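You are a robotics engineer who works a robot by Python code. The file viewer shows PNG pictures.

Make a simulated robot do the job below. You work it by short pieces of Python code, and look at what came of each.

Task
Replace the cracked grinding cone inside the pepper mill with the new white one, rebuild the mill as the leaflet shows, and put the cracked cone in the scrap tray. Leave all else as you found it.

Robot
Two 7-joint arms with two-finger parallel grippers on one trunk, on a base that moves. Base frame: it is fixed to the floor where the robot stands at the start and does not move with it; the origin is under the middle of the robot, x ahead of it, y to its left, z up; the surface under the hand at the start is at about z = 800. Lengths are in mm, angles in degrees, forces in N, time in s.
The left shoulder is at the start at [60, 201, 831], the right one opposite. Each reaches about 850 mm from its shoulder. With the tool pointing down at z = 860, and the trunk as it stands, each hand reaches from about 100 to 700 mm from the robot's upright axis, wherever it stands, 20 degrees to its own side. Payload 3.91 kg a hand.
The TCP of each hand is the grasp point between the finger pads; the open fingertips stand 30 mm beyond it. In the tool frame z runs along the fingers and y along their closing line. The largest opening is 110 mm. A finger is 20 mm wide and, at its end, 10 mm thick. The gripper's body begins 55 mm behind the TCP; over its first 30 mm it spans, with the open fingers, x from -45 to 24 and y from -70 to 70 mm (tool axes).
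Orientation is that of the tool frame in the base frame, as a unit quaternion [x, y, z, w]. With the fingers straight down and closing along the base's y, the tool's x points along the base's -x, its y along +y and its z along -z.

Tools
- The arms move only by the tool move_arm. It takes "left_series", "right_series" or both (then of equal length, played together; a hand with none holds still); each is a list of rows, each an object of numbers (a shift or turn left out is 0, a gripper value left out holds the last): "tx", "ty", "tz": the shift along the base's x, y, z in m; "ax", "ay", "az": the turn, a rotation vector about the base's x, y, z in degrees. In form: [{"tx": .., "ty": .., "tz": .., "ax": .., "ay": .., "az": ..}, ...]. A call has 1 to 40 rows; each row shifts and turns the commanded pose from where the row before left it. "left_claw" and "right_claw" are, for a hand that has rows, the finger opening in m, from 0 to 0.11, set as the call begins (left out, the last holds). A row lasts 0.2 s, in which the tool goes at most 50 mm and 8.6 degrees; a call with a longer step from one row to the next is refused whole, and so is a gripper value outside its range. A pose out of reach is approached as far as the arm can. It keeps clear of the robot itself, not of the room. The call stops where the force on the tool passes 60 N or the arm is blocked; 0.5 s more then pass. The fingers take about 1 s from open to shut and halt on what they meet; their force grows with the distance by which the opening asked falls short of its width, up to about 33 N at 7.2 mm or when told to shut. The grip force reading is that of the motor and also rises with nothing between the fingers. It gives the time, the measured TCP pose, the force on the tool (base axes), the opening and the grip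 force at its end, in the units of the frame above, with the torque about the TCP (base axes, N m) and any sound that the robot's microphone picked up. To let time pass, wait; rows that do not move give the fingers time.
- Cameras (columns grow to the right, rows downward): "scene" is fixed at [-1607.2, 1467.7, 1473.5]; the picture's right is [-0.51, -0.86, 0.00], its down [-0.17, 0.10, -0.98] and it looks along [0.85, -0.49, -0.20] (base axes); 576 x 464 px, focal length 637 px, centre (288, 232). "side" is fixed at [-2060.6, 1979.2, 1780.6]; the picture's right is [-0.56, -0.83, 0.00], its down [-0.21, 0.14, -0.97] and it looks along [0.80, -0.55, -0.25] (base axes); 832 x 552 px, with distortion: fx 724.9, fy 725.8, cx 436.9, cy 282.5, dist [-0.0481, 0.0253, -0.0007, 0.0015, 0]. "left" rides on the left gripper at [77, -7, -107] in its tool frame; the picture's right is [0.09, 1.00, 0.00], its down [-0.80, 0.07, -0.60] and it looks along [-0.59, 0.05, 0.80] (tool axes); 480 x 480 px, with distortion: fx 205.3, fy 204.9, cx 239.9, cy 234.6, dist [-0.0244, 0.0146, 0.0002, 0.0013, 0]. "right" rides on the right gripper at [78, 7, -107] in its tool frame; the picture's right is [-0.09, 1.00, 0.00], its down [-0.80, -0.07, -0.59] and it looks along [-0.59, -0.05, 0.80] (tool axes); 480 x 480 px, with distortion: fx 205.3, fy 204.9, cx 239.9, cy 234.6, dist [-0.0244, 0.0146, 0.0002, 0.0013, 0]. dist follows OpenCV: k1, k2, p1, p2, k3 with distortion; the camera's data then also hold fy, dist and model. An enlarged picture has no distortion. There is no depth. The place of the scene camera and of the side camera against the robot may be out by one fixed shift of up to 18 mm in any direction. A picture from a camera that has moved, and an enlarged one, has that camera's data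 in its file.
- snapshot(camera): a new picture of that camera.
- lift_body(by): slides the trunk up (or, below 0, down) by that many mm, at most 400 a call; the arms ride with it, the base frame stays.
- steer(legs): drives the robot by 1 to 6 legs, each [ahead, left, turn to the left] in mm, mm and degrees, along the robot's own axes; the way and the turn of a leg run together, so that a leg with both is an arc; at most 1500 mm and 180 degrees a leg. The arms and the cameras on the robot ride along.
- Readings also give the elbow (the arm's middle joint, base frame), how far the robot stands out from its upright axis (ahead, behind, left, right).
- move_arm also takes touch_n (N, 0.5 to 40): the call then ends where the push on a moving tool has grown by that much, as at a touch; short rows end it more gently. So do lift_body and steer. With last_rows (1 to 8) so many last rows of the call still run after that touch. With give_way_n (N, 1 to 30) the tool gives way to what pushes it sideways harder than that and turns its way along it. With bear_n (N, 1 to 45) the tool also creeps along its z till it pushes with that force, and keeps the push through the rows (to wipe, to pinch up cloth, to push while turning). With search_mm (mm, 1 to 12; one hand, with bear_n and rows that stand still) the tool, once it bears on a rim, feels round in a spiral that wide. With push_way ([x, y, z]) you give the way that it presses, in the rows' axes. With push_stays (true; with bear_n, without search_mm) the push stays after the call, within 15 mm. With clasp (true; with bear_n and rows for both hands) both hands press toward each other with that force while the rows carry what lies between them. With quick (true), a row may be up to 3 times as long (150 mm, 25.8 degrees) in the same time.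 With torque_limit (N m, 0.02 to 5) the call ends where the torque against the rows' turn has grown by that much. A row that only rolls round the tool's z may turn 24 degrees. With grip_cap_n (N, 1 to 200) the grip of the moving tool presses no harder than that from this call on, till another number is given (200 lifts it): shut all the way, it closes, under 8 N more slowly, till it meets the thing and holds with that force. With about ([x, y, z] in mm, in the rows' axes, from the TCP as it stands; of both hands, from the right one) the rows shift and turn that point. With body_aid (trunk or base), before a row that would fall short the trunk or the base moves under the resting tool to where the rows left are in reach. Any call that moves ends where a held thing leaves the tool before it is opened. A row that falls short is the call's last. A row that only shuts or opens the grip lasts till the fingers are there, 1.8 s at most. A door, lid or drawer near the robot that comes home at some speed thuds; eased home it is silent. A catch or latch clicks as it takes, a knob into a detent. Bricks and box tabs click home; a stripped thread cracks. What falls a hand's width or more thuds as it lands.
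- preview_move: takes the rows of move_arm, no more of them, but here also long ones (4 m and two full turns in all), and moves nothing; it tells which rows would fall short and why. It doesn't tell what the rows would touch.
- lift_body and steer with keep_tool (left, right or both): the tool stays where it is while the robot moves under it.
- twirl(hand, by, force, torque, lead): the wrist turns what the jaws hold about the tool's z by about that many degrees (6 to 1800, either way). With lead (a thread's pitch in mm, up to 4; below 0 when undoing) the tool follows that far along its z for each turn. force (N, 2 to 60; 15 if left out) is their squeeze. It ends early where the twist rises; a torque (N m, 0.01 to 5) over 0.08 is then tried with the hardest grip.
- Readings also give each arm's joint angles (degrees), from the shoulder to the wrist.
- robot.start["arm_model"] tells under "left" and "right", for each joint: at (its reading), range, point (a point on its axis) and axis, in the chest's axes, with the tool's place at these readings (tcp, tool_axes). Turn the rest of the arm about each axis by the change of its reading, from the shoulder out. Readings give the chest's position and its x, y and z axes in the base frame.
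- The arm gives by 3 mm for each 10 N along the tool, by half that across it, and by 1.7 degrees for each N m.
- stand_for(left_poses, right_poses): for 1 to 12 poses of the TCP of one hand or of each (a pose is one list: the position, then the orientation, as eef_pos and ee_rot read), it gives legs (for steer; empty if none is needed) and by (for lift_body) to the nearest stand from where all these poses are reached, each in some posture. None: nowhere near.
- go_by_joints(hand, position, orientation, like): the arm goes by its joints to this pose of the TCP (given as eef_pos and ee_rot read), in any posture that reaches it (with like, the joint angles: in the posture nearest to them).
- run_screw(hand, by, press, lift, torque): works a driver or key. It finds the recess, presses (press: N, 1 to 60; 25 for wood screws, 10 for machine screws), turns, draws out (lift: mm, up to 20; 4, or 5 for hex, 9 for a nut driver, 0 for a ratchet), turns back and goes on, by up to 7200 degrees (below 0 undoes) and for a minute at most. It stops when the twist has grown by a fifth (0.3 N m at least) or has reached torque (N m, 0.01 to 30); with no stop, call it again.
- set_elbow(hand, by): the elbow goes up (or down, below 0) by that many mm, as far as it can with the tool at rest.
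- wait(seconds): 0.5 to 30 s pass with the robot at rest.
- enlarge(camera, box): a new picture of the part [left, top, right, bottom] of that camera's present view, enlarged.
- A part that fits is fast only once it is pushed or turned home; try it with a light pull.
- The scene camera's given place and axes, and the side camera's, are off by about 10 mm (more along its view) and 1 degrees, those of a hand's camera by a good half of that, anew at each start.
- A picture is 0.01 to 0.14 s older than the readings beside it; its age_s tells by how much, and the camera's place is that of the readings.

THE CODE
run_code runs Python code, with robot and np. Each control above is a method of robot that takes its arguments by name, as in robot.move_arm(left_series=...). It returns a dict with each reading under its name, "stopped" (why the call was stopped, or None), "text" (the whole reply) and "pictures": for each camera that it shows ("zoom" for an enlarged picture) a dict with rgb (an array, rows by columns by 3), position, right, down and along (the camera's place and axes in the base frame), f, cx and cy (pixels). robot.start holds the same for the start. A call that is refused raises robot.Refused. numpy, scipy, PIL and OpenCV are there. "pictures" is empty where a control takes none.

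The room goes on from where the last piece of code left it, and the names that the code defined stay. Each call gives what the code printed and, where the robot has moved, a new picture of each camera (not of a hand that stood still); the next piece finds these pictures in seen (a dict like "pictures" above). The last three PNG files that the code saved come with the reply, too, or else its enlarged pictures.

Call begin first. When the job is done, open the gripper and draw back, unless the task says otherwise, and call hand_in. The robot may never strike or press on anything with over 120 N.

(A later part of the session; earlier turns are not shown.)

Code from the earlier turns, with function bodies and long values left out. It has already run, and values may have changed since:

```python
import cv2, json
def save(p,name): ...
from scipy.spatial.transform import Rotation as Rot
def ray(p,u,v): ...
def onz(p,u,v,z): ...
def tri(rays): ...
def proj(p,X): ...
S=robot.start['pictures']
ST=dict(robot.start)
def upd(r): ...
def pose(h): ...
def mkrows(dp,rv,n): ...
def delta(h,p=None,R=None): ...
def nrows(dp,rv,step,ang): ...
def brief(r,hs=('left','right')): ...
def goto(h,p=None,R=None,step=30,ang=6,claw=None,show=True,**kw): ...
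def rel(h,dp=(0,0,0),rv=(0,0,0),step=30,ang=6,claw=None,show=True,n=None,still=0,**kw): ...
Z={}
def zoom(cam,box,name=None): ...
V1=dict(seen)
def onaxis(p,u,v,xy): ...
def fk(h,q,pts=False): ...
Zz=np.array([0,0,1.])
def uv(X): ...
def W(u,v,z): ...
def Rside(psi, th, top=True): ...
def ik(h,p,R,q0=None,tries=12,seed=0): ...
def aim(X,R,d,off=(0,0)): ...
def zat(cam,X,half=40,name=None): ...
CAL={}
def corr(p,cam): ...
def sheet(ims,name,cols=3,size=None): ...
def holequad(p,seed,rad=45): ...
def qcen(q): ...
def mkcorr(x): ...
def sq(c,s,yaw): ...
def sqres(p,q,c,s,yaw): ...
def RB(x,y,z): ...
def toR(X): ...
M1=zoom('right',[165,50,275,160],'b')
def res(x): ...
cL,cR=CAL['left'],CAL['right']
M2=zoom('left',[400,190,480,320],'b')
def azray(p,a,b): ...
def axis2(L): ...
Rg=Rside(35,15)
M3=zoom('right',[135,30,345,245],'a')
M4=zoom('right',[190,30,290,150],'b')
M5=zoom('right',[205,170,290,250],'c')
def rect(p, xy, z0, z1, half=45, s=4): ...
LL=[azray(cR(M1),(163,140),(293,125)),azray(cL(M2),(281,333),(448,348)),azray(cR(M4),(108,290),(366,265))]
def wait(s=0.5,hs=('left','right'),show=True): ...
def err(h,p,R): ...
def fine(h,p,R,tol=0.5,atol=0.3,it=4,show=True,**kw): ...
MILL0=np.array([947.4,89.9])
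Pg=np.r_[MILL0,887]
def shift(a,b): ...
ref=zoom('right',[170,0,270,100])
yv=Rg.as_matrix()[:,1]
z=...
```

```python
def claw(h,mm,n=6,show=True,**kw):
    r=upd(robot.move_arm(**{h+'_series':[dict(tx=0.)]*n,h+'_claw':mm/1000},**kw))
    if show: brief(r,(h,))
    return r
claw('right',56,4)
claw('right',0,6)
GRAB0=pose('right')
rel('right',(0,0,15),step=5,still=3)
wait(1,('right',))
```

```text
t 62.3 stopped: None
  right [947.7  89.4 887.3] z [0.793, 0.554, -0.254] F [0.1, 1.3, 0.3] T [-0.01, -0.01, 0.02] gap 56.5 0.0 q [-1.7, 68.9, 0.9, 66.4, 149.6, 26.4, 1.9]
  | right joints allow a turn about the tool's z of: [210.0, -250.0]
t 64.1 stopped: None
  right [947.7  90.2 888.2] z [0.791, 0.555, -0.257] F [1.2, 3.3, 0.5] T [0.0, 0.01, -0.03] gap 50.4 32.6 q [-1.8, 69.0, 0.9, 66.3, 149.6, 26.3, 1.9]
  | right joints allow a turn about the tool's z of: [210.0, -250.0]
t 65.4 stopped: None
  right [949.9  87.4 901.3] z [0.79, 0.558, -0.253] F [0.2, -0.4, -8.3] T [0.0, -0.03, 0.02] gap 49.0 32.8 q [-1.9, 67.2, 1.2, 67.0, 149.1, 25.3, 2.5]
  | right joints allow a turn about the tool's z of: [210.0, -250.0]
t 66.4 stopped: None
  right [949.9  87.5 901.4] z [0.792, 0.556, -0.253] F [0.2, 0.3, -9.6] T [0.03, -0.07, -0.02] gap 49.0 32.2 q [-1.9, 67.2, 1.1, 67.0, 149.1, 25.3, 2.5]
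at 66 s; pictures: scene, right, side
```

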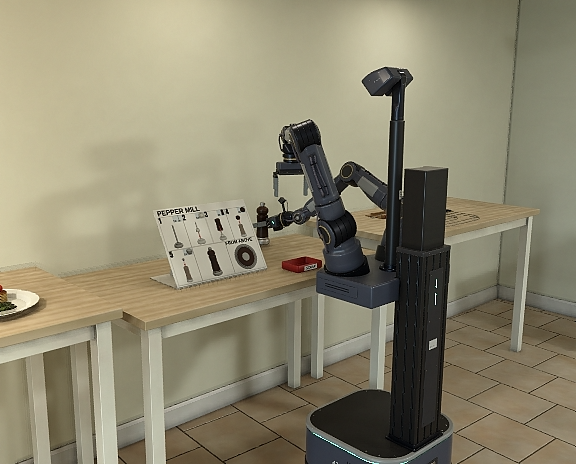

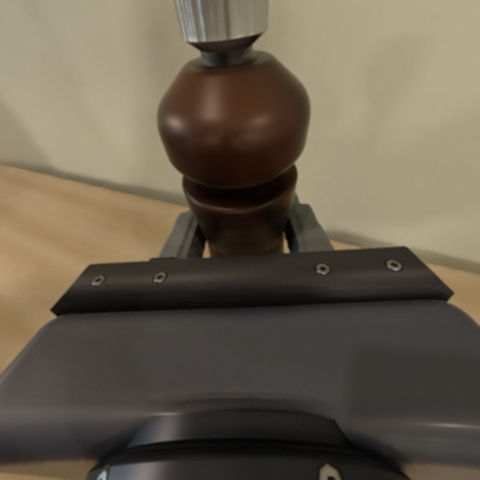

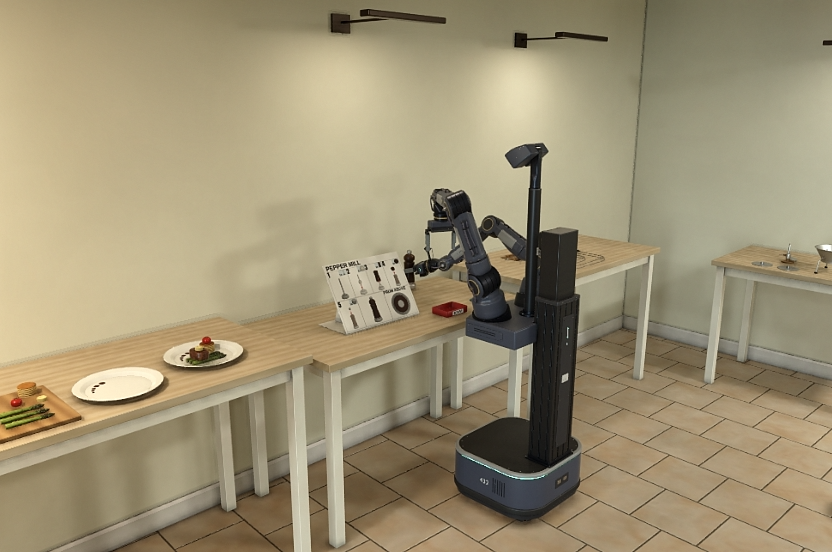

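```python
rel('right',(0,0,20),step=7)
WS=RB(510,-60,0)[:2]; print(WS)
Rw=Rside(65,15)
goto('right',np.r_[WS,921],Rw,step=14,ang=3)
zat('left',np.r_[WS,900],70,'a')
zoom('scene',[255,160,365,280],'b')
```

```text
t 67.5 stopped: None
  right [948.5  88.4 920.7] z [0.79, 0.558, -0.253] F [-0.1, -0.6, -9.6] T [0.06, -0.02, 0.01] gap 49.0 33.0 q [-2.7, 64.9, 1.2, 68.0, 149.5, 23.9, 2.7]
  | right joints allow a turn about the tool's z of: [200.0, -260.0]
[683.75  39.94]
t 71.9 stopped: None
  right [684.4  40.  923. ] z [0.409, 0.874, -0.262] F [0.2, 0.5, -9.5] T [0.03, -0.03, -0.01] gap 49.0 33.1 q [12.8, 42.3, 8.1, 118.2, 114.0, 44.7, 3.9]
  | right joints allow a turn about the tool's z of: [240.0, -240.0]
at 72 s; pictures: scene, right, side, a.png, b.png
```

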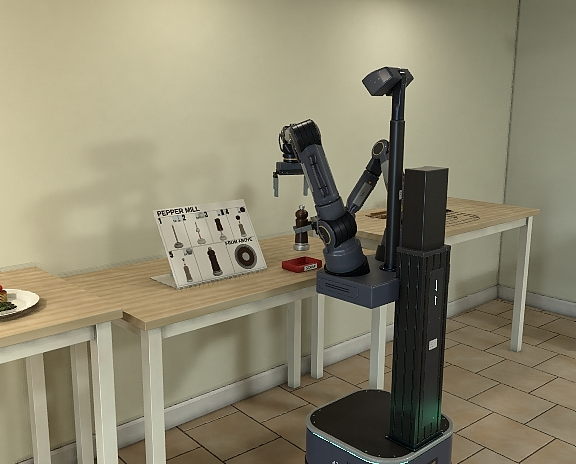

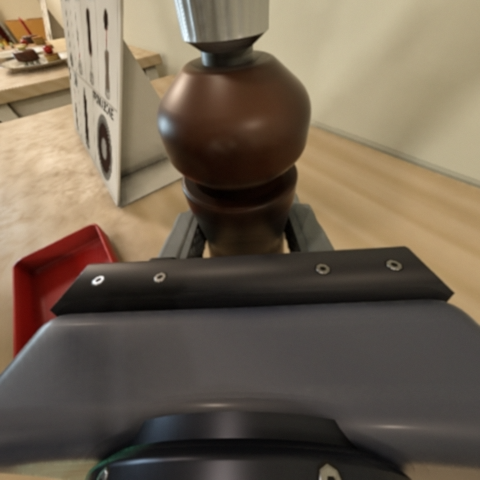

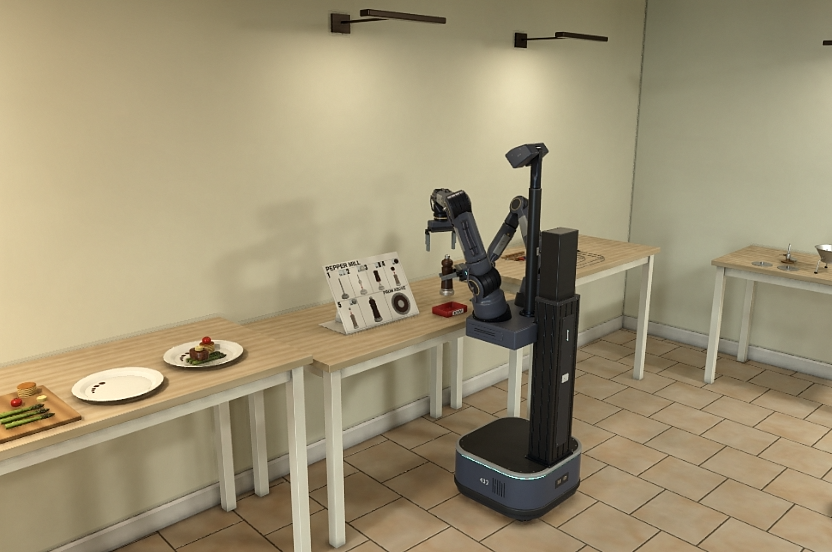

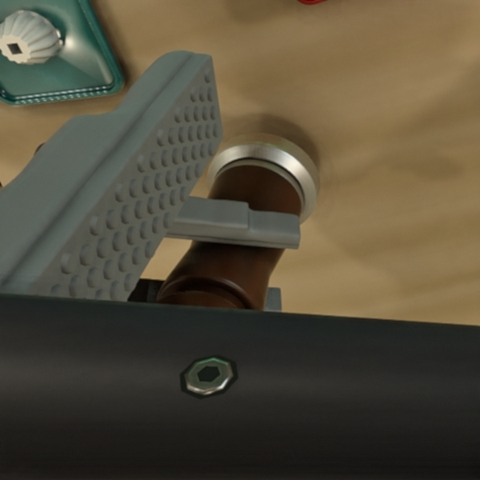

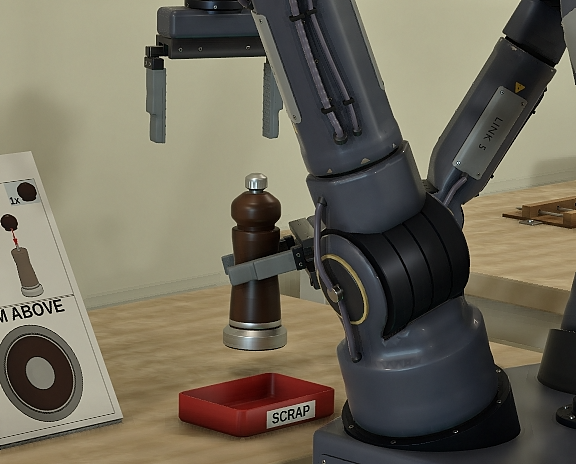

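```python
rel('right',(0,0,-22),step=6)
r=rel('right',(0,0,-20),step=1.5,touch_n=7)
wait(0.6,('right',))
```

```text
t 73.4 stopped: None
  right [685.1  41.5 900.3] z [0.409, 0.874, -0.262] F [0.3, -0.3, -9.6] T [0.01, -0.02, 0.02] gap 49.0 32.9 q [13.3, 46.0, 7.3, 117.5, 115.0, 46.5, 0.6]
  | right joints allow a turn about the tool's z of: [250.0, -240.0]
t 75.9 stopped: stopped in row 10 (right hand): the force on the tool changed by as much as was asked; the commanded pose now lies on the row's line, as far along as the tool got
  right [684.3  40.9 890.8] z [0.409, 0.874, -0.264] F [1.7, 0.4, -6.0] T [-0.01, -0.16, 0.0] gap 49.0 32.6 q [13.5, 47.7, 6.9, 117.0, 115.4, 47.4, -1.0]
  | right joints allow a turn about the tool's z of: [250.0, -230.0]
  | stopped in row 10 (right hand): the force on the tool changed by as much as was asked; the commanded pose now lies on the row's line, as far along as the tool got
t 76.5 stopped: None
  right [684.5  41.1 890.9] z [0.411, 0.872, -0.265] F [-1.1, -0.9, -6.2] T [-0.05, -0.1, 0.02] gap 49.0 32.8 q [13.4, 47.7, 6.9, 117.0, 115.5, 47.2, -0.9]
at 77 s; pictures: scene, right, side
```

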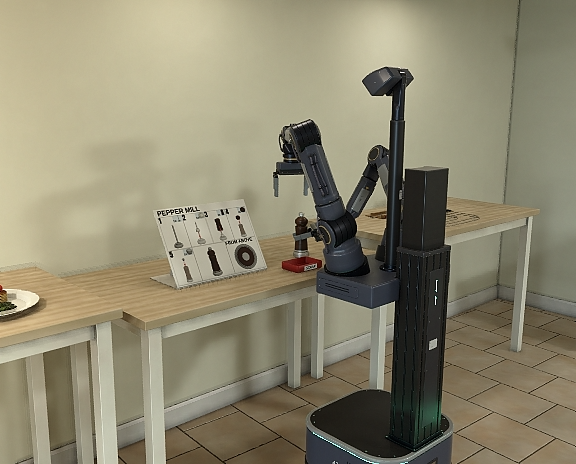

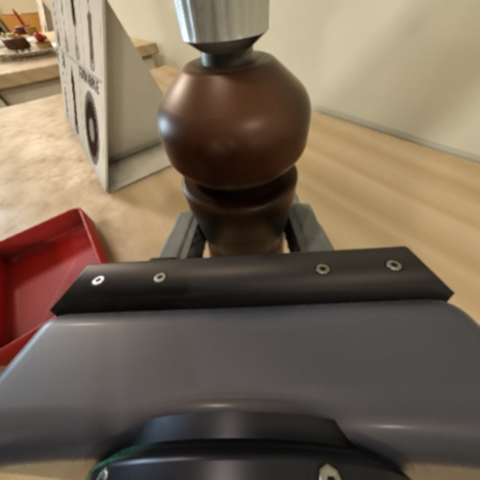

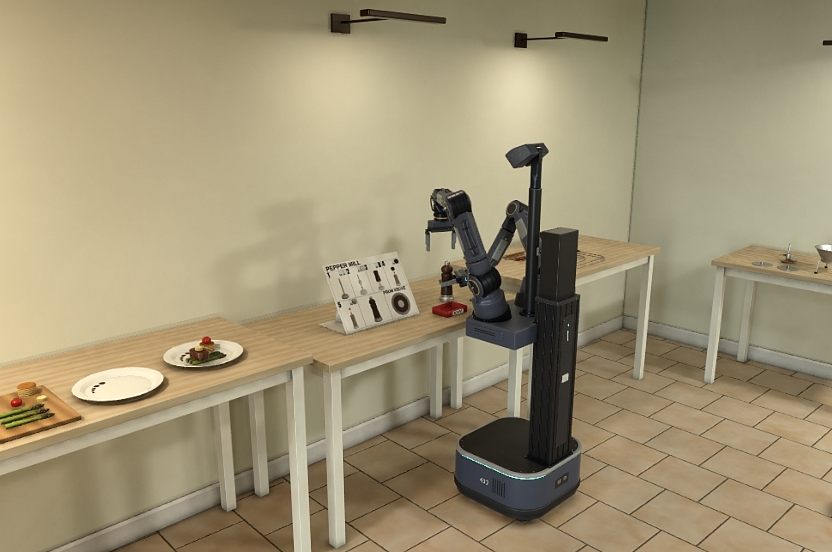

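```python
rel('right',(0,0,-2),n=2,still=2)
claw('right',56,4)
claw('right',110,4)
p0,_=pose('right'); hd=np.array([np.cos(np.radians(65)),np.sin(np.radians(65)),0])
goto('right',p0-hd*120+Zz*25,Rw,step=20)
A1=zat('right',np.r_[WS,960],55); A2=zat('right',np.r_[WS,810],45)
sheet([A1,A2],'a',2)
```

```text
t 77.4 stopped: None
  right [684.3  41.  890.8] z [0.412, 0.873, -0.262] F [-2.7, 0.3, 0.8] T [-0.05, -0.03, -0.05] gap 49.0 32.8 q [13.5, 47.8, 6.9, 116.9, 115.3, 47.4, -0.9]
  | right joints allow a turn about the tool's z of: [250.0, -230.0]
t 79.8 stopped: None
  right [683.9  40.6 891.1] z [0.409, 0.874, -0.261] F [-0.5, 0.0, 0.7] T [0.01, 0.0, 0.0] gap 56.1 0.1 q [13.6, 47.7, 6.9, 117.0, 115.3, 47.3, -0.8]
  | right joints allow a turn about the tool's z of: [250.0, -230.0]
t 81.5 stopped: None
  right [683.9  40.9 890.6] z [0.408, 0.874, -0.264] F [0.0, 0.1, -0.5] T [-0.01, 0.02, -0.02] gap 109.8 0.0 q [13.5, 47.8, 6.9, 117.0, 115.2, 47.2, -0.7]
  | right joints allow a turn about the tool's z of: [250.0, -230.0]
t 83.4 stopped: None
  right [634.7 -68.5 913.2] z [0.409, 0.875, -0.258] F [-0.5, 0.2, -0.5] T [-0.02, 0.01, 0.01] gap 109.8 0.1 q [26.7, 34.8, 0.3, 127.4, 95.5, 56.1, 6.3]
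  | right joints allow a turn about the tool's z of: [160.0, -180.0]
at 83 s; pictures: scene, right, side, a.png
```

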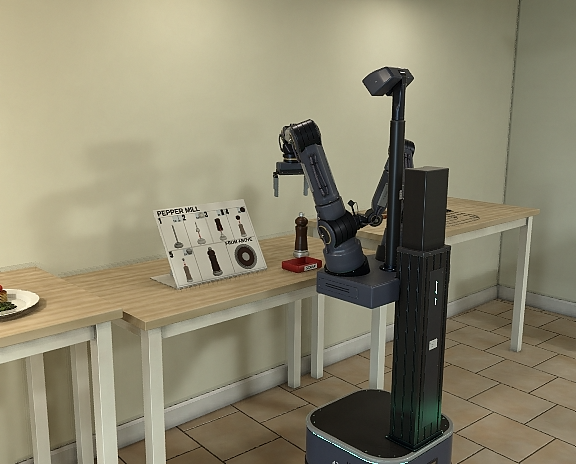

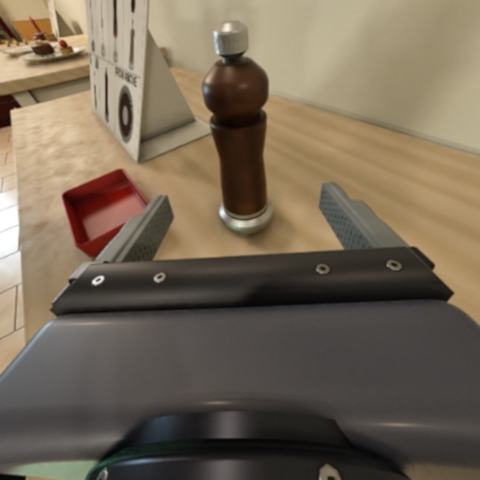

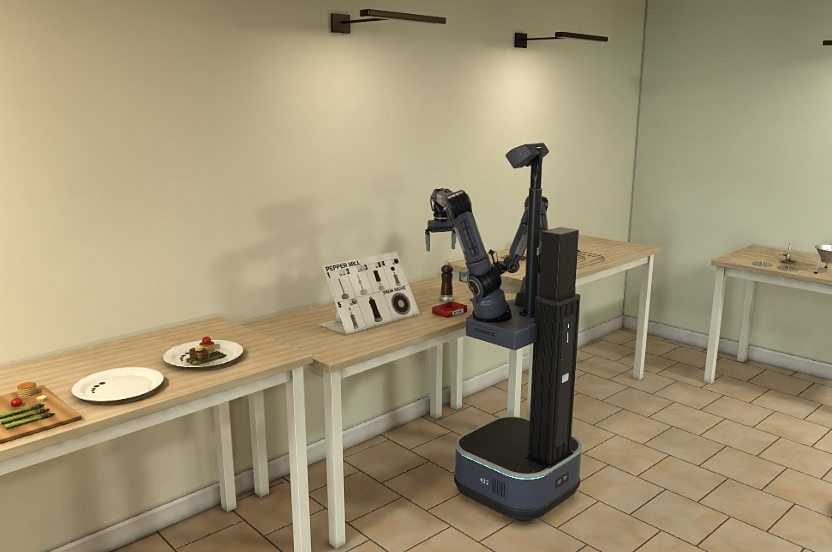

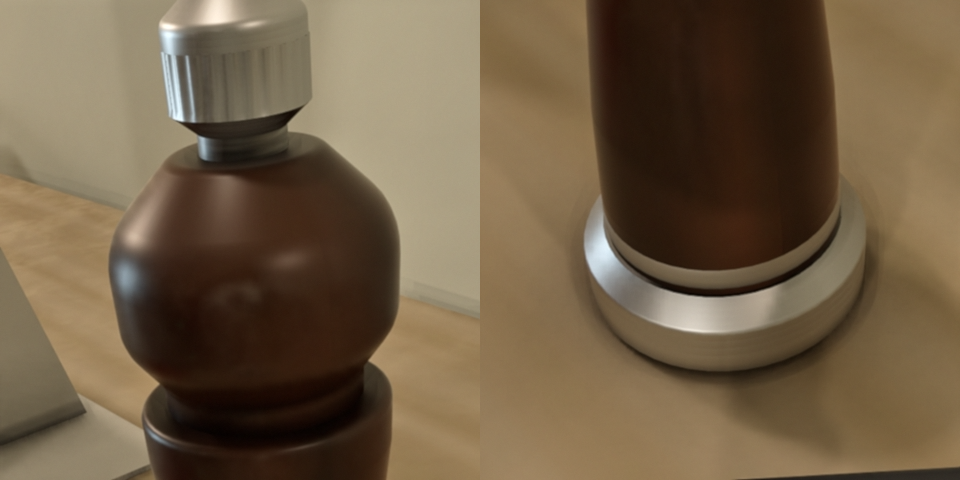

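```python
R=Rside(155,90)
goto('left',aim(np.r_[WS,989],R,70,(-30,0)),R)
B1=zat('left',np.r_[WS,970],45)
R=Rside(90,90)
goto('left',aim(np.r_[WS,989],R,60,(0,0)),R)
B2=zat('left',np.r_[WS,970],45)
sheet([B1,B2],'a',2)
```

```text
t 85.5 stopped: None
  left [ 659.5   54.5 1058.8] z [-0.003, 0.005, -1.0] F [0.8, 0.1, -0.4] T [0.01, 0.01, 0.0] gap 109.8 0.1 q [-23.7, 46.0, 23.3, 65.3, -31.2, 86.9, 11.1]
  | left joints allow a turn about the tool's z of: [200.0, -210.0]
t 88.0 stopped: None
  left [ 680.4   38.5 1048. ] z [-0.003, -0.003, -1.0] F [0.1, 0.5, 0.1] T [0.0, 0.0, -0.02] gap 109.8 0.0 q [-19.9, 53.2, 35.2, 59.2, -40.9, 90.8, -50.3]
  | left joints allow a turn about the tool's z of: [130.0, -240.0]
at 88 s; pictures: scene, left, side, a.png
```

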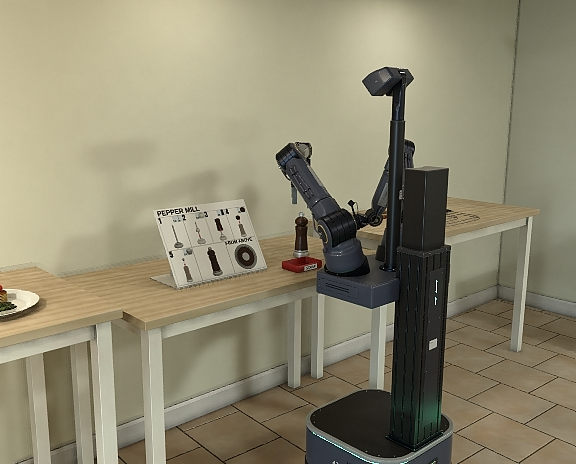

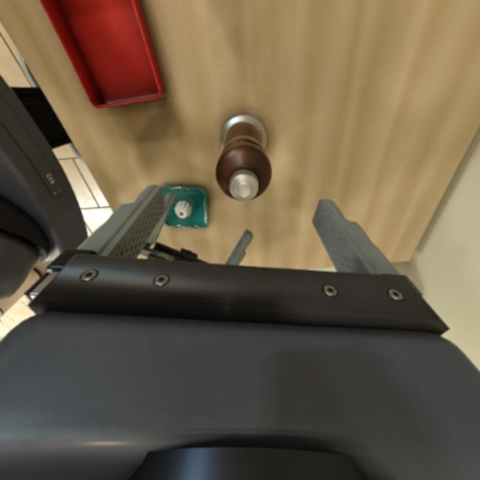

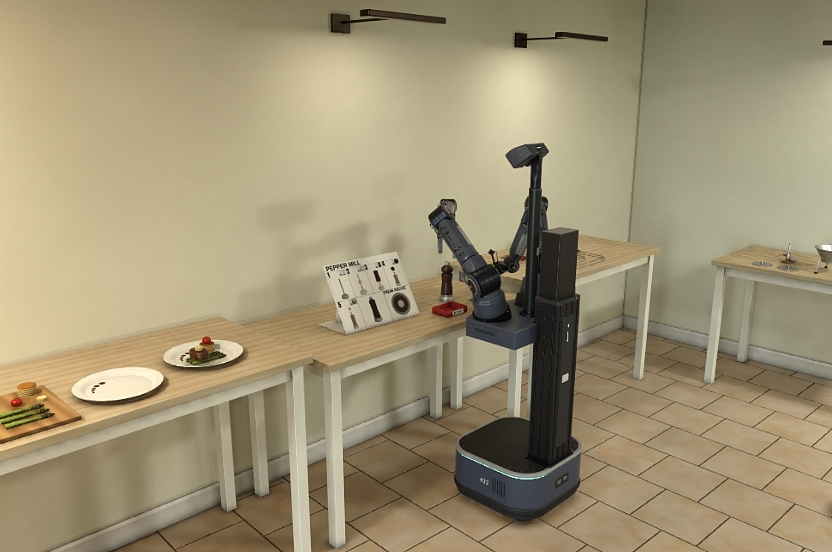

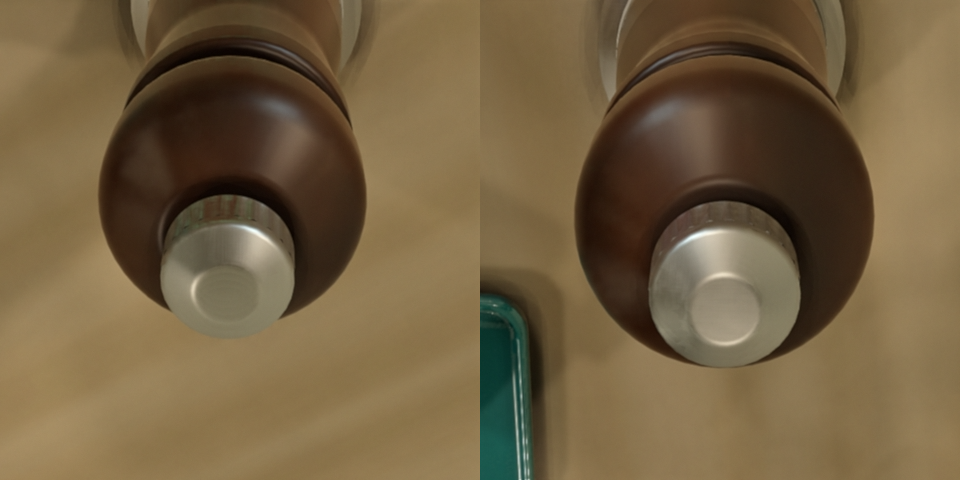

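```python
print(tri([ray(cL(B1),227,294),ray(cL(B2),245,310)]))
print(axis2([azray(cR(A1),(161,52),(311,33)),azray(cL(B1),(161,270),(295,270)),azray(cL(B2),(169,290),(321,292))]))
print(axis2([azray(cR(A1),(109,268),(400,243)),azray(cL(B1),(99,195),(367,198)),azray(cL(B2),(95,218),(394,220))]))
print(axis2([azray(cR(A1),(109,268),(400,243)),azray(cR(A2),(104,245),(386,232)),azray(cL(B1),(99,195),(367,198))]))
print(toR(ST['left_elbow']),toR(ST['right_elbow']),ST['chest position'])
# leaflet corner
o,d=ray(cL(V1['left']),309,239); print([toR(o+d*(z-o[2])/d[2]) for z in (1000,1020,1040)])
print(toR(tri([ray(cL(V1['left']),309,239),ray(S['scene'],244,199)])[0]))
print('tray',[toR(onz(cL(seen['left']),*p,820)) for p in [(97,107),(164,97)]])
```

```text
(array([684.11,  37.21, 989.44]), [1.0, 1.0])
(array([684.72,  37.38]), [(0.34, 25.1), (-0.19, 25.4), (0.39, 24.6)])
(array([684.56,  37.79]), [(0.37, 55.7), (-0.21, 55.4), (0.44, 52.4)])
(array([684.45,  38.07]), [(0.59, 55.7), (-0.59, 71.9), (-0.0, 55.2)])
[ 311.38  184.94 1253.4 ] [ 234.67 -374.72 1261.  ] [172.9, -8.9, 1027.7]
[array([ 999.83,  261.42, 1000.  ]), array([ 867.07,  239.14, 1020.  ]), array([ 734.31,  216.86, 1040.  ])]
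[ 609.57  195.37 1066.54]
tray [array([311.16,   9.59, 820.  ]), array([408.97,   9.21, 820.  ])]
at 88 s; pictures: none, as the robot has not moved
```

```python
WS=np.array([684.5,37.6])
def H(psi): return np.array([np.cos(np.radians(psi)),np.sin(np.radians(psi)),0])
Rf=Rside(90,30)
PF=np.r_[WS,824]-H(90)*14
goto('right',PF-H(90)*90+Zz*70,Rf,step=20,ang=5)
goto('right',PF-H(90)*20+Zz*18,Rf,step=15)
goto('right',PF+Zz*8,Rf,step=8)
r=rel('right',(0,0,-16),step=1,touch_n=3)
```

```text
t 90.2 stopped: None
  right [683.3 -64.8 894.4] z [-0.004, 0.866, -0.501] F [0.1, -0.2, 0.9] T [0.03, 0.03, 0.01] gap 109.8 0.0 q [14.4, 39.9, -7.1, 101.1, 55.9, 58.5, 41.1]
  | right joints allow a turn about the tool's z of: [140.0, -300.0]
t 91.9 stopped: None
  right [683.5   3.  843.4] z [0.002, 0.867, -0.498] F [0.2, -0.2, -0.1] T [0.04, -0.01, -0.03] gap 109.8 0.0 q [11.7, 49.8, -1.8, 100.4, 63.6, 48.2, 34.8]
  | right joints allow a turn about the tool's z of: [140.0, -300.0]
t 93.1 stopped: None
  right [685.4  25.8 830.5] z [-0.002, 0.866, -0.5] F [-0.9, -0.4, 0.5] T [0.04, 0.04, -0.01] gap 109.8 0.1 q [10.5, 53.0, -0.5, 98.9, 65.5, 45.8, 34.5]
  | right joints allow a turn about the tool's z of: [140.0, -300.0]
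t 95.7 stopped: stopped in row 11 (right hand): the force on the tool changed by as much as was asked; the commanded pose now lies on the row's line, as far along as the tool got
  right [685.   23.1 824.4] z [0.001, 0.866, -0.5] F [-0.1, 1.1, 0.0] T [0.03, 0.02, 0.0] gap 109.8 0.0 q [11.1, 53.9, -0.4, 98.6, 65.7, 45.7, 33.6]
  | right joints allow a turn about the tool's z of: [140.0, -300.0]
  | stopped in row 11 (right hand): the force on the tool changed by as much as was asked; the commanded pose now lies on the row's line, as far along as the tool got
at 96 s; pictures: scene, right, side
```

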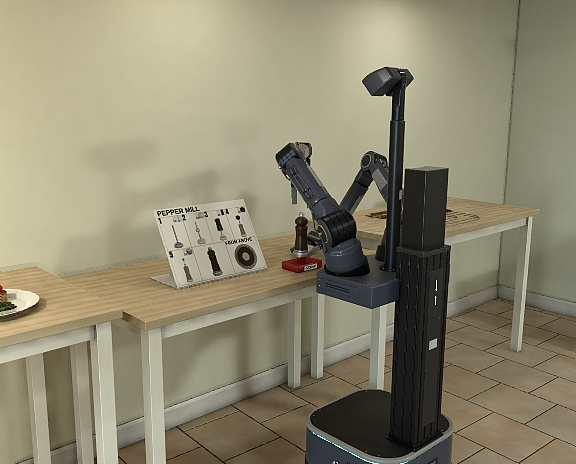

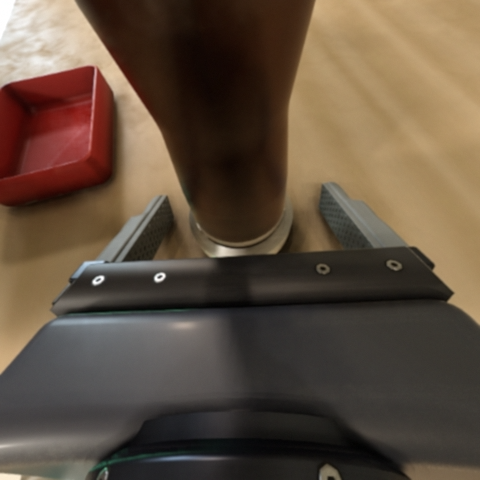

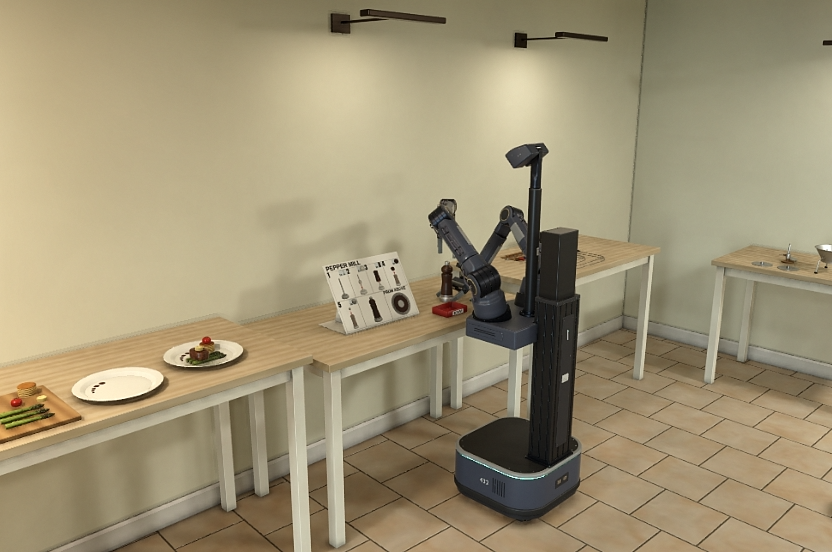

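```python
claw('right',80,4)
claw('right',0,6)
wait(0.5,('right',))
B3=zat('left',np.r_[WS,900],70,'a')
zoom('side',[420,245,480,310],'b')
```

```text
t 97.3 stopped: None
  right [685.1  23.2 824.6] z [-0.002, 0.867, -0.498] F [0.4, -0.1, -0.5] T [-0.03, 0.0, 0.0] gap 80.2 0.0 q [11.0, 53.9, -0.4, 98.5, 65.7, 45.7, 33.8]
  | right joints allow a turn about the tool's z of: [140.0, -300.0]
t 99.1 stopped: None
  right [685.1  23.4 824.4] z [-0.003, 0.867, -0.499] F [-4.1, 0.5, 1.8] T [0.06, -0.15, -0.09] gap 70.9 32.4 q [11.0, 54.1, -0.5, 98.2, 65.3, 46.1, 34.0]
  | right joints allow a turn about the tool's z of: [140.0, -300.0]
t 99.7 stopped: None
  right [685.1  23.3 824.4] z [-0.005, 0.867, -0.498] F [-3.2, 1.2, 2.2] T [0.04, -0.16, -0.04] gap 70.9 33.4 q [11.0, 54.2, -0.5, 98.2, 65.3, 46.1, 34.0]
at 100 s; pictures: scene, right, side, a.png, b.png
```

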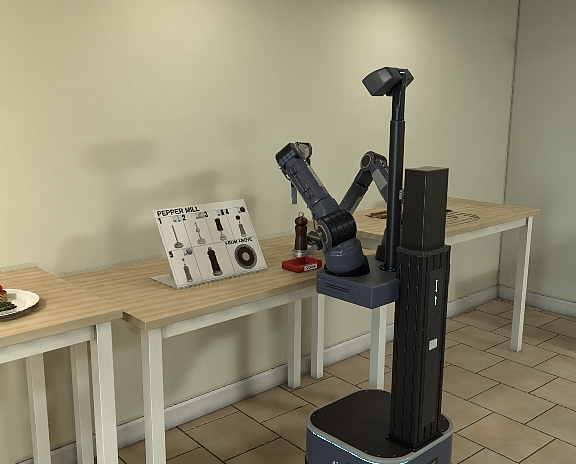

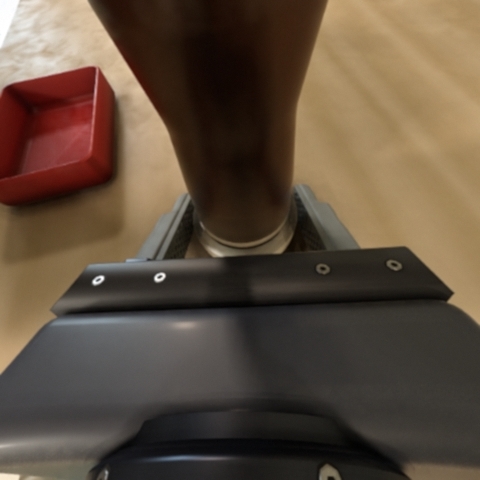

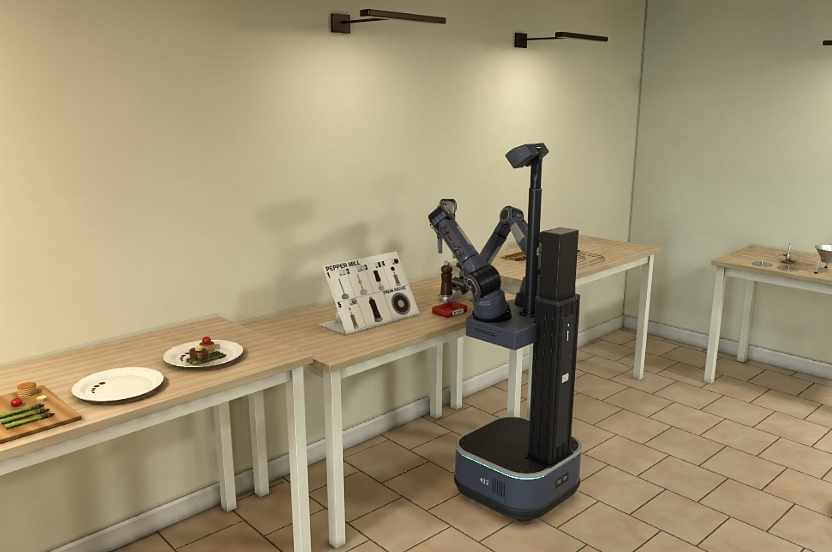

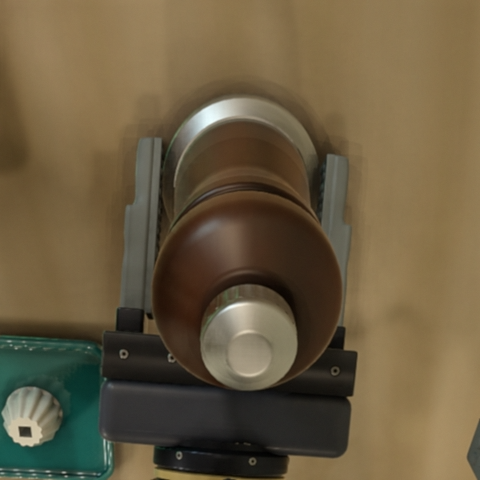

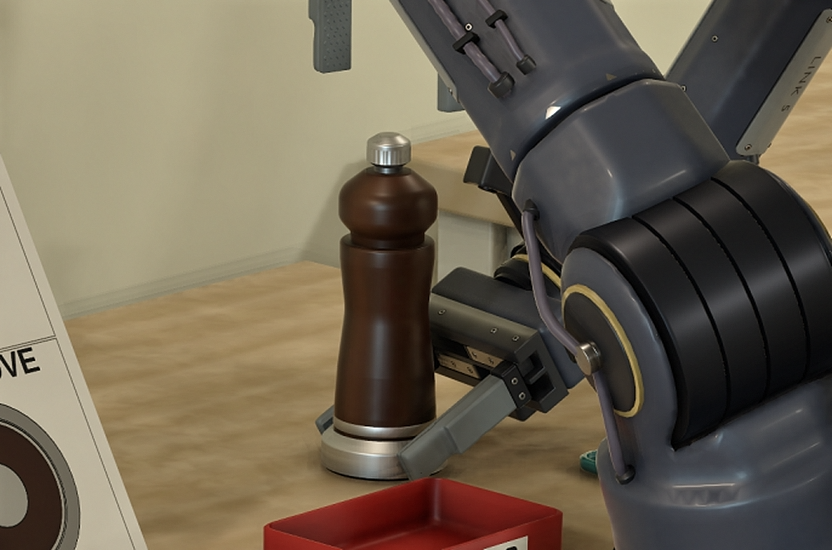

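```python
B4=zat('left',np.r_[WS,970],45)
print(shift(B2,B4), B2['cx'],B2['cy'],B4['cx'],B4['cy'])
print(onz(cL(B2),245,310,989.4), onz(cL(B3),249,353,989.4))
print('fingers',onz(cL(B3),161,139,817),onz(cL(B3),328,155,817))
print('cone',onz(cL(B3),25,432,825))
sheet([B2,B4],'a',2)
```

```text
[  3.02 -10.67] 224.0 546.6 207.8 530.9
[684.5   36.17 989.4 ] [686.02  35.94 989.4 ]
fingers [648.45  53.52 817.  ] [721.46  54.24 817.  ]
cone [580.7  -96.29 825.  ]
at 100 s; pictures: a.png
```

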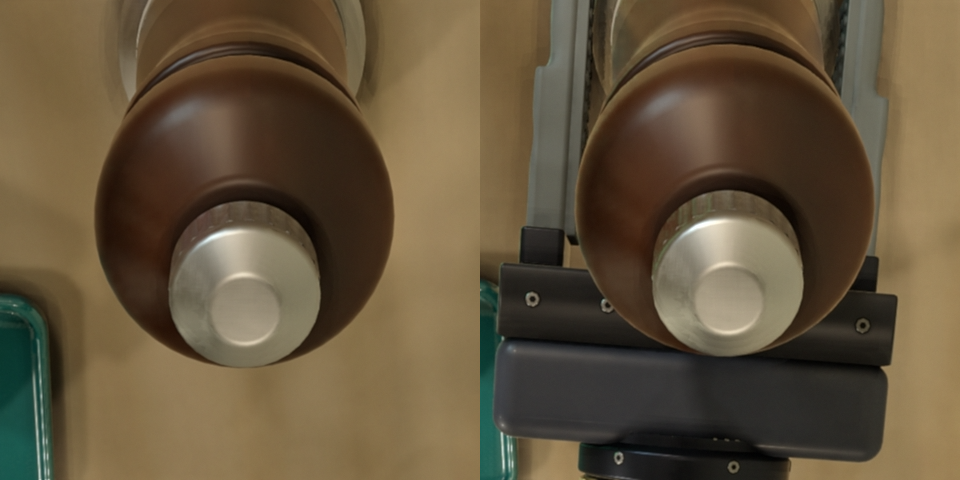

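```python
NUT=np.array([686.5,36.7])
Rv=Rside(90,90)
goto('left',np.r_[NUT,1030],Rv,step=10,claw=40)
goto('left',np.r_[NUT,1004.5],Rv,step=7)
B5=zat('left',np.r_[NUT,985],45,'a')
zoom('side',[425,240,470,285],'b')
def intool(h,p,X):
    # X in tool frame, from the camera data of that picture
    M=np.stack([p['right'],p['down'],p['along']],1)
    return MOUNT[h][1]@(M.T@(np.array(X)-p['position']))+MOUNT[h][0]
MOUNT={}
for h in('left','right'):
    p=S[h]; Rt=Rot.from_quat(robot.start[h+'_ee_rot']).as_matrix(); M=np.stack([p['right'],p['down'],p['along']],1)
    MOUNT[h]=(Rt.T@(p['position']-np.array(robot.start[h+'_eef_pos'])),Rt.T@M); print(MOUNT[h])
```

```text
t 100.7 stopped: None
  left [ 686.5   38.1 1032.2] z [0.001, 0.001, -1.0] F [-0.3, -0.4, 0.0] T [0.02, 0.0, -0.01] gap 40.2 0.0 q [-19.7, 54.7, 34.4, 59.6, -41.5, 88.8, -50.1]
  | left joints allow a turn about the tool's z of: [130.0, -240.0]
t 101.9 stopped: None
  left [ 687.3   35.6 1002.8] z [0.001, 0.001, -1.0] F [-0.3, 0.2, 0.8] T [0.0, -0.02, 0.0] gap 40.2 0.0 q [-18.6, 55.7, 33.6, 63.1, -42.1, 84.6, -49.0]
  | left joints allow a turn about the tool's z of: [130.0, -270.0]
(array([  76.61,   -7.8 , -105.75]), array([[ 0.09, -0.8 , -0.59],
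       [ 1.  ,  0.07,  0.05],
       [-0.  , -0.59,  0.8 ]]))
(array([  78.31,    6.33, -106.61]), array([[-0.09, -0.8 , -0.59],
       [ 1.  , -0.07, -0.05],
       [-0.  , -0.59,  0.8 ]]))
at 102 s; pictures: scene, left, side, a.png, b.png
```

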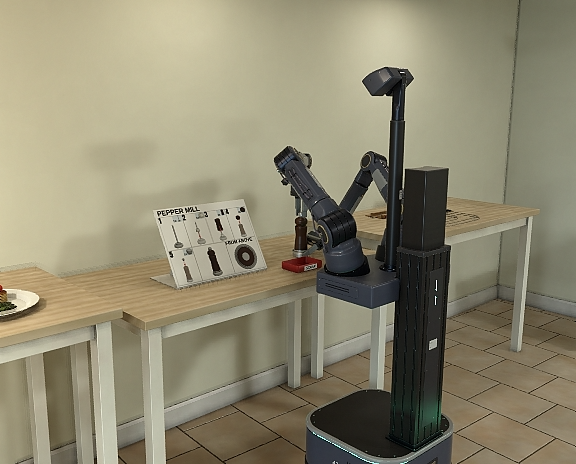

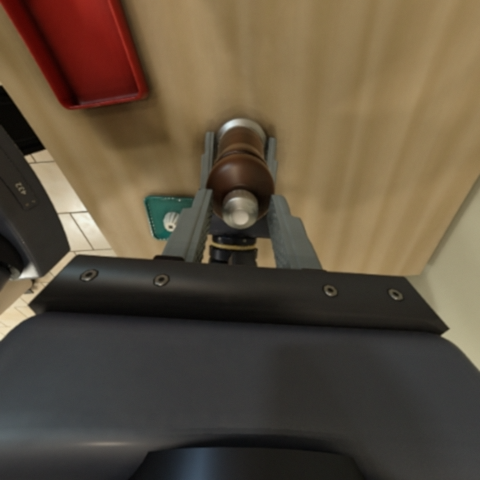

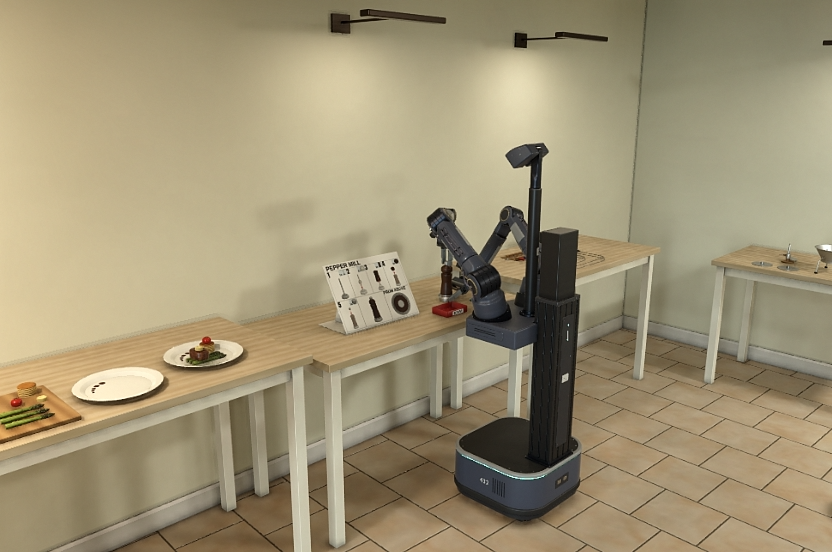

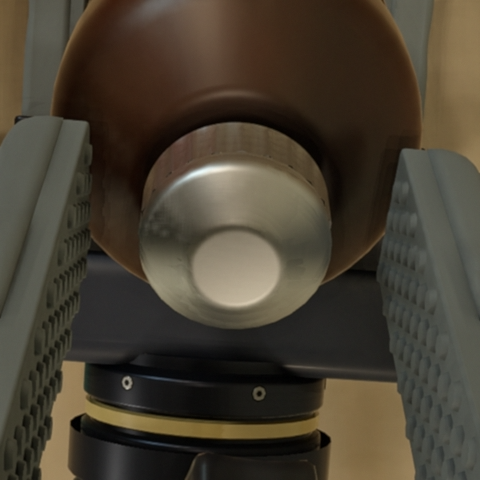

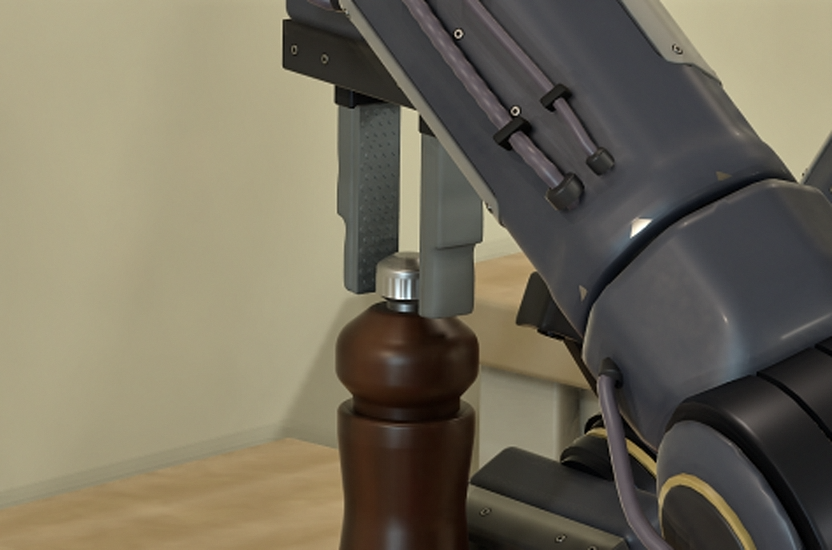

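```python
MOUNT['left']=(np.array([77,-7,-107.]),MOUNT['left'][1]); MOUNT['right']=(np.array([78,7,-107.]),MOUNT['right'][1])
def toolcam(p,h):
    o=dict(p); o['position']=MOUNT[h][0].copy(); M=MOUNT[h][1]
    o['right'],o['down'],o['along']=M[:,0],M[:,1],M[:,2]; o.pop('_c',None)
    return CAL[h](o)
t=toolcam(B5,'left')
print(onz(t,89,122,30),onz(t,401,149,30))
print('nut top',[onz(t,236,267,z) for z in (13,14,15)])
print('world',onz(cL(B5),236,267,989.4))
```

```text
[  9.32 -19.57  30.  ] [ 9.49 21.82 30.  ]
nut top [array([-0.54,  0.86, 13.  ]), array([-1.15,  0.91, 14.  ]), array([-1.76,  0.96, 15.  ])]
world [686.02  35.6  989.4 ]
at 102 s; pictures: none, as the robot has not moved
```

```python
SN0=zoom('scene',[280,195,325,240])
r=upd(robot.twirl(hand='left',by=-360,force=25,torque=1.0,lead=-1.0)); brief(r)
B6=zat('left',np.r_[NUT,985],45,'a')
zoom('side',[425,240,470,285],'b')
```

```text
t 124.9 stopped: None
  left [ 686.3   37.2 1003.8] z [-0.003, -0.003, -1.0] F [-0.2, 0.9, -0.7] T [-0.02, -0.01, -0.01] gap 38.2 0.1 q [-44.4, 53.1, -19.3, 62.8, -1.7, 76.4, 109.3]
  right [686.2  24.  822.8] z [-0.002, 0.866, -0.5] F [0.4, -1.3, -0.8] T [-0.17, 0.03, 0.09] gap 70.8 32.9 q [11.0, 54.1, -0.5, 98.2, 65.4, 45.9, 34.0]
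  | fingers rolled: -360.0
  | strokes: 3
at 125 s; pictures: scene, left, side, a.png, b.png
```

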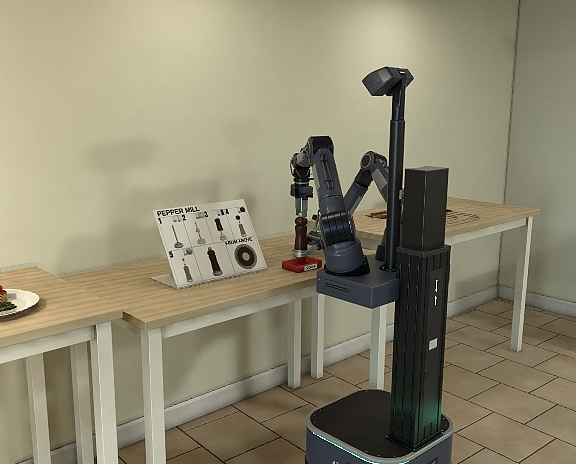

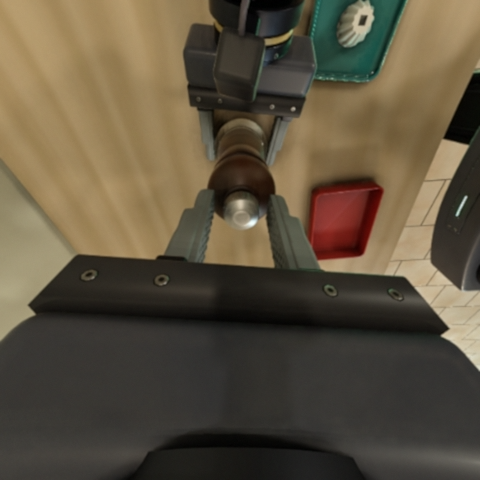

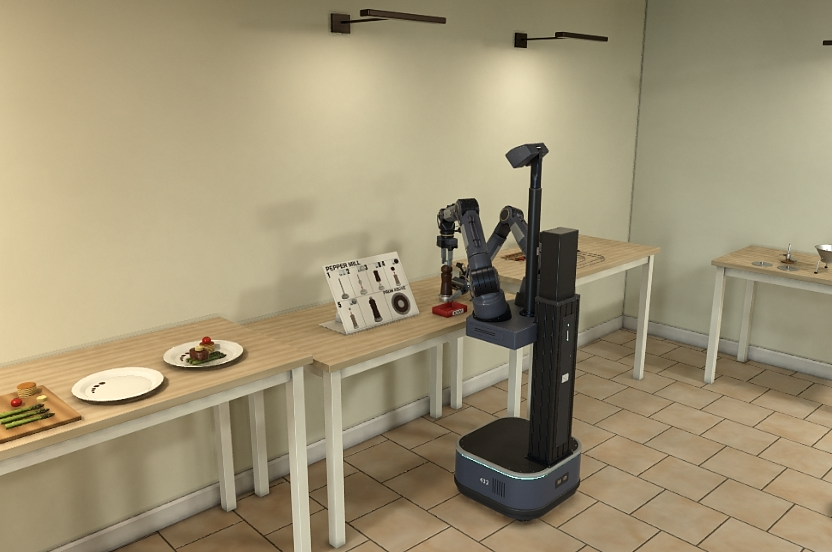

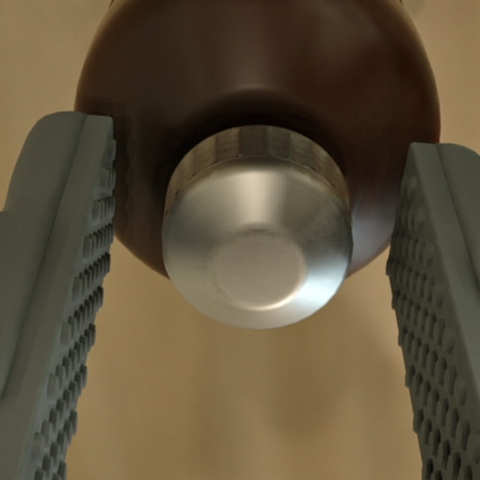

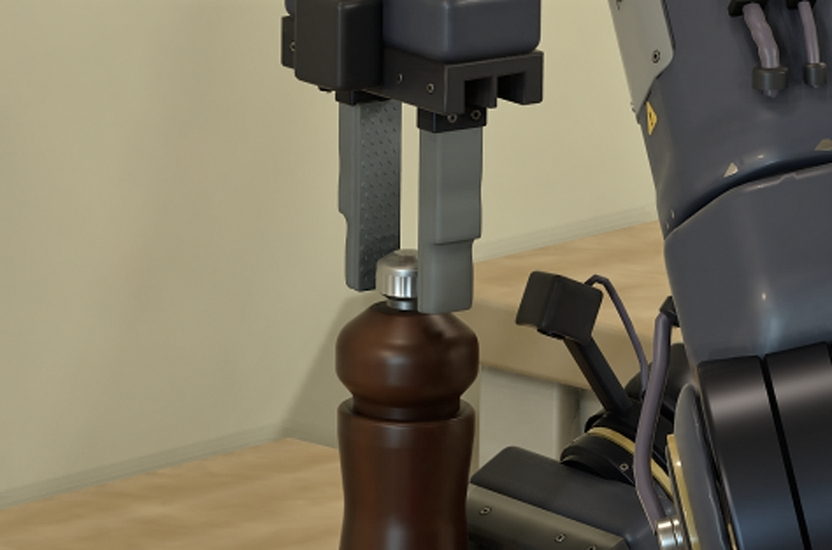

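```python
SD1=Z['b']
r=upd(robot.twirl(hand='left',by=-1080,force=20,torque=0.6,lead=-1.0)); brief(r)
B6=zat('left',np.r_[NUT,985],45,'a')
zoom('side',[425,240,470,285],'b')
```

```text
t 193.1 stopped: None
  left [ 686.3   37.3 1009.4] z [0.007, -0.007, -1.0] F [0.0, -0.2, 1.0] T [-0.01, 0.0, 0.01] gap 38.2 0.1 q [-53.1, 56.2, -38.0, 63.4, 13.7, 76.7, 170.6]
  right [686.1  23.8 822.9] z [-0.004, 0.866, -0.5] F [1.2, -0.4, -0.1] T [0.06, -0.1, -0.02] gap 70.8 32.5 q [11.0, 54.2, -0.5, 98.2, 65.4, 45.9, 34.0]
  | fingers rolled: -970.0
  | strokes: 6
at 193 s; pictures: scene, left, side, a.png, b.png
```

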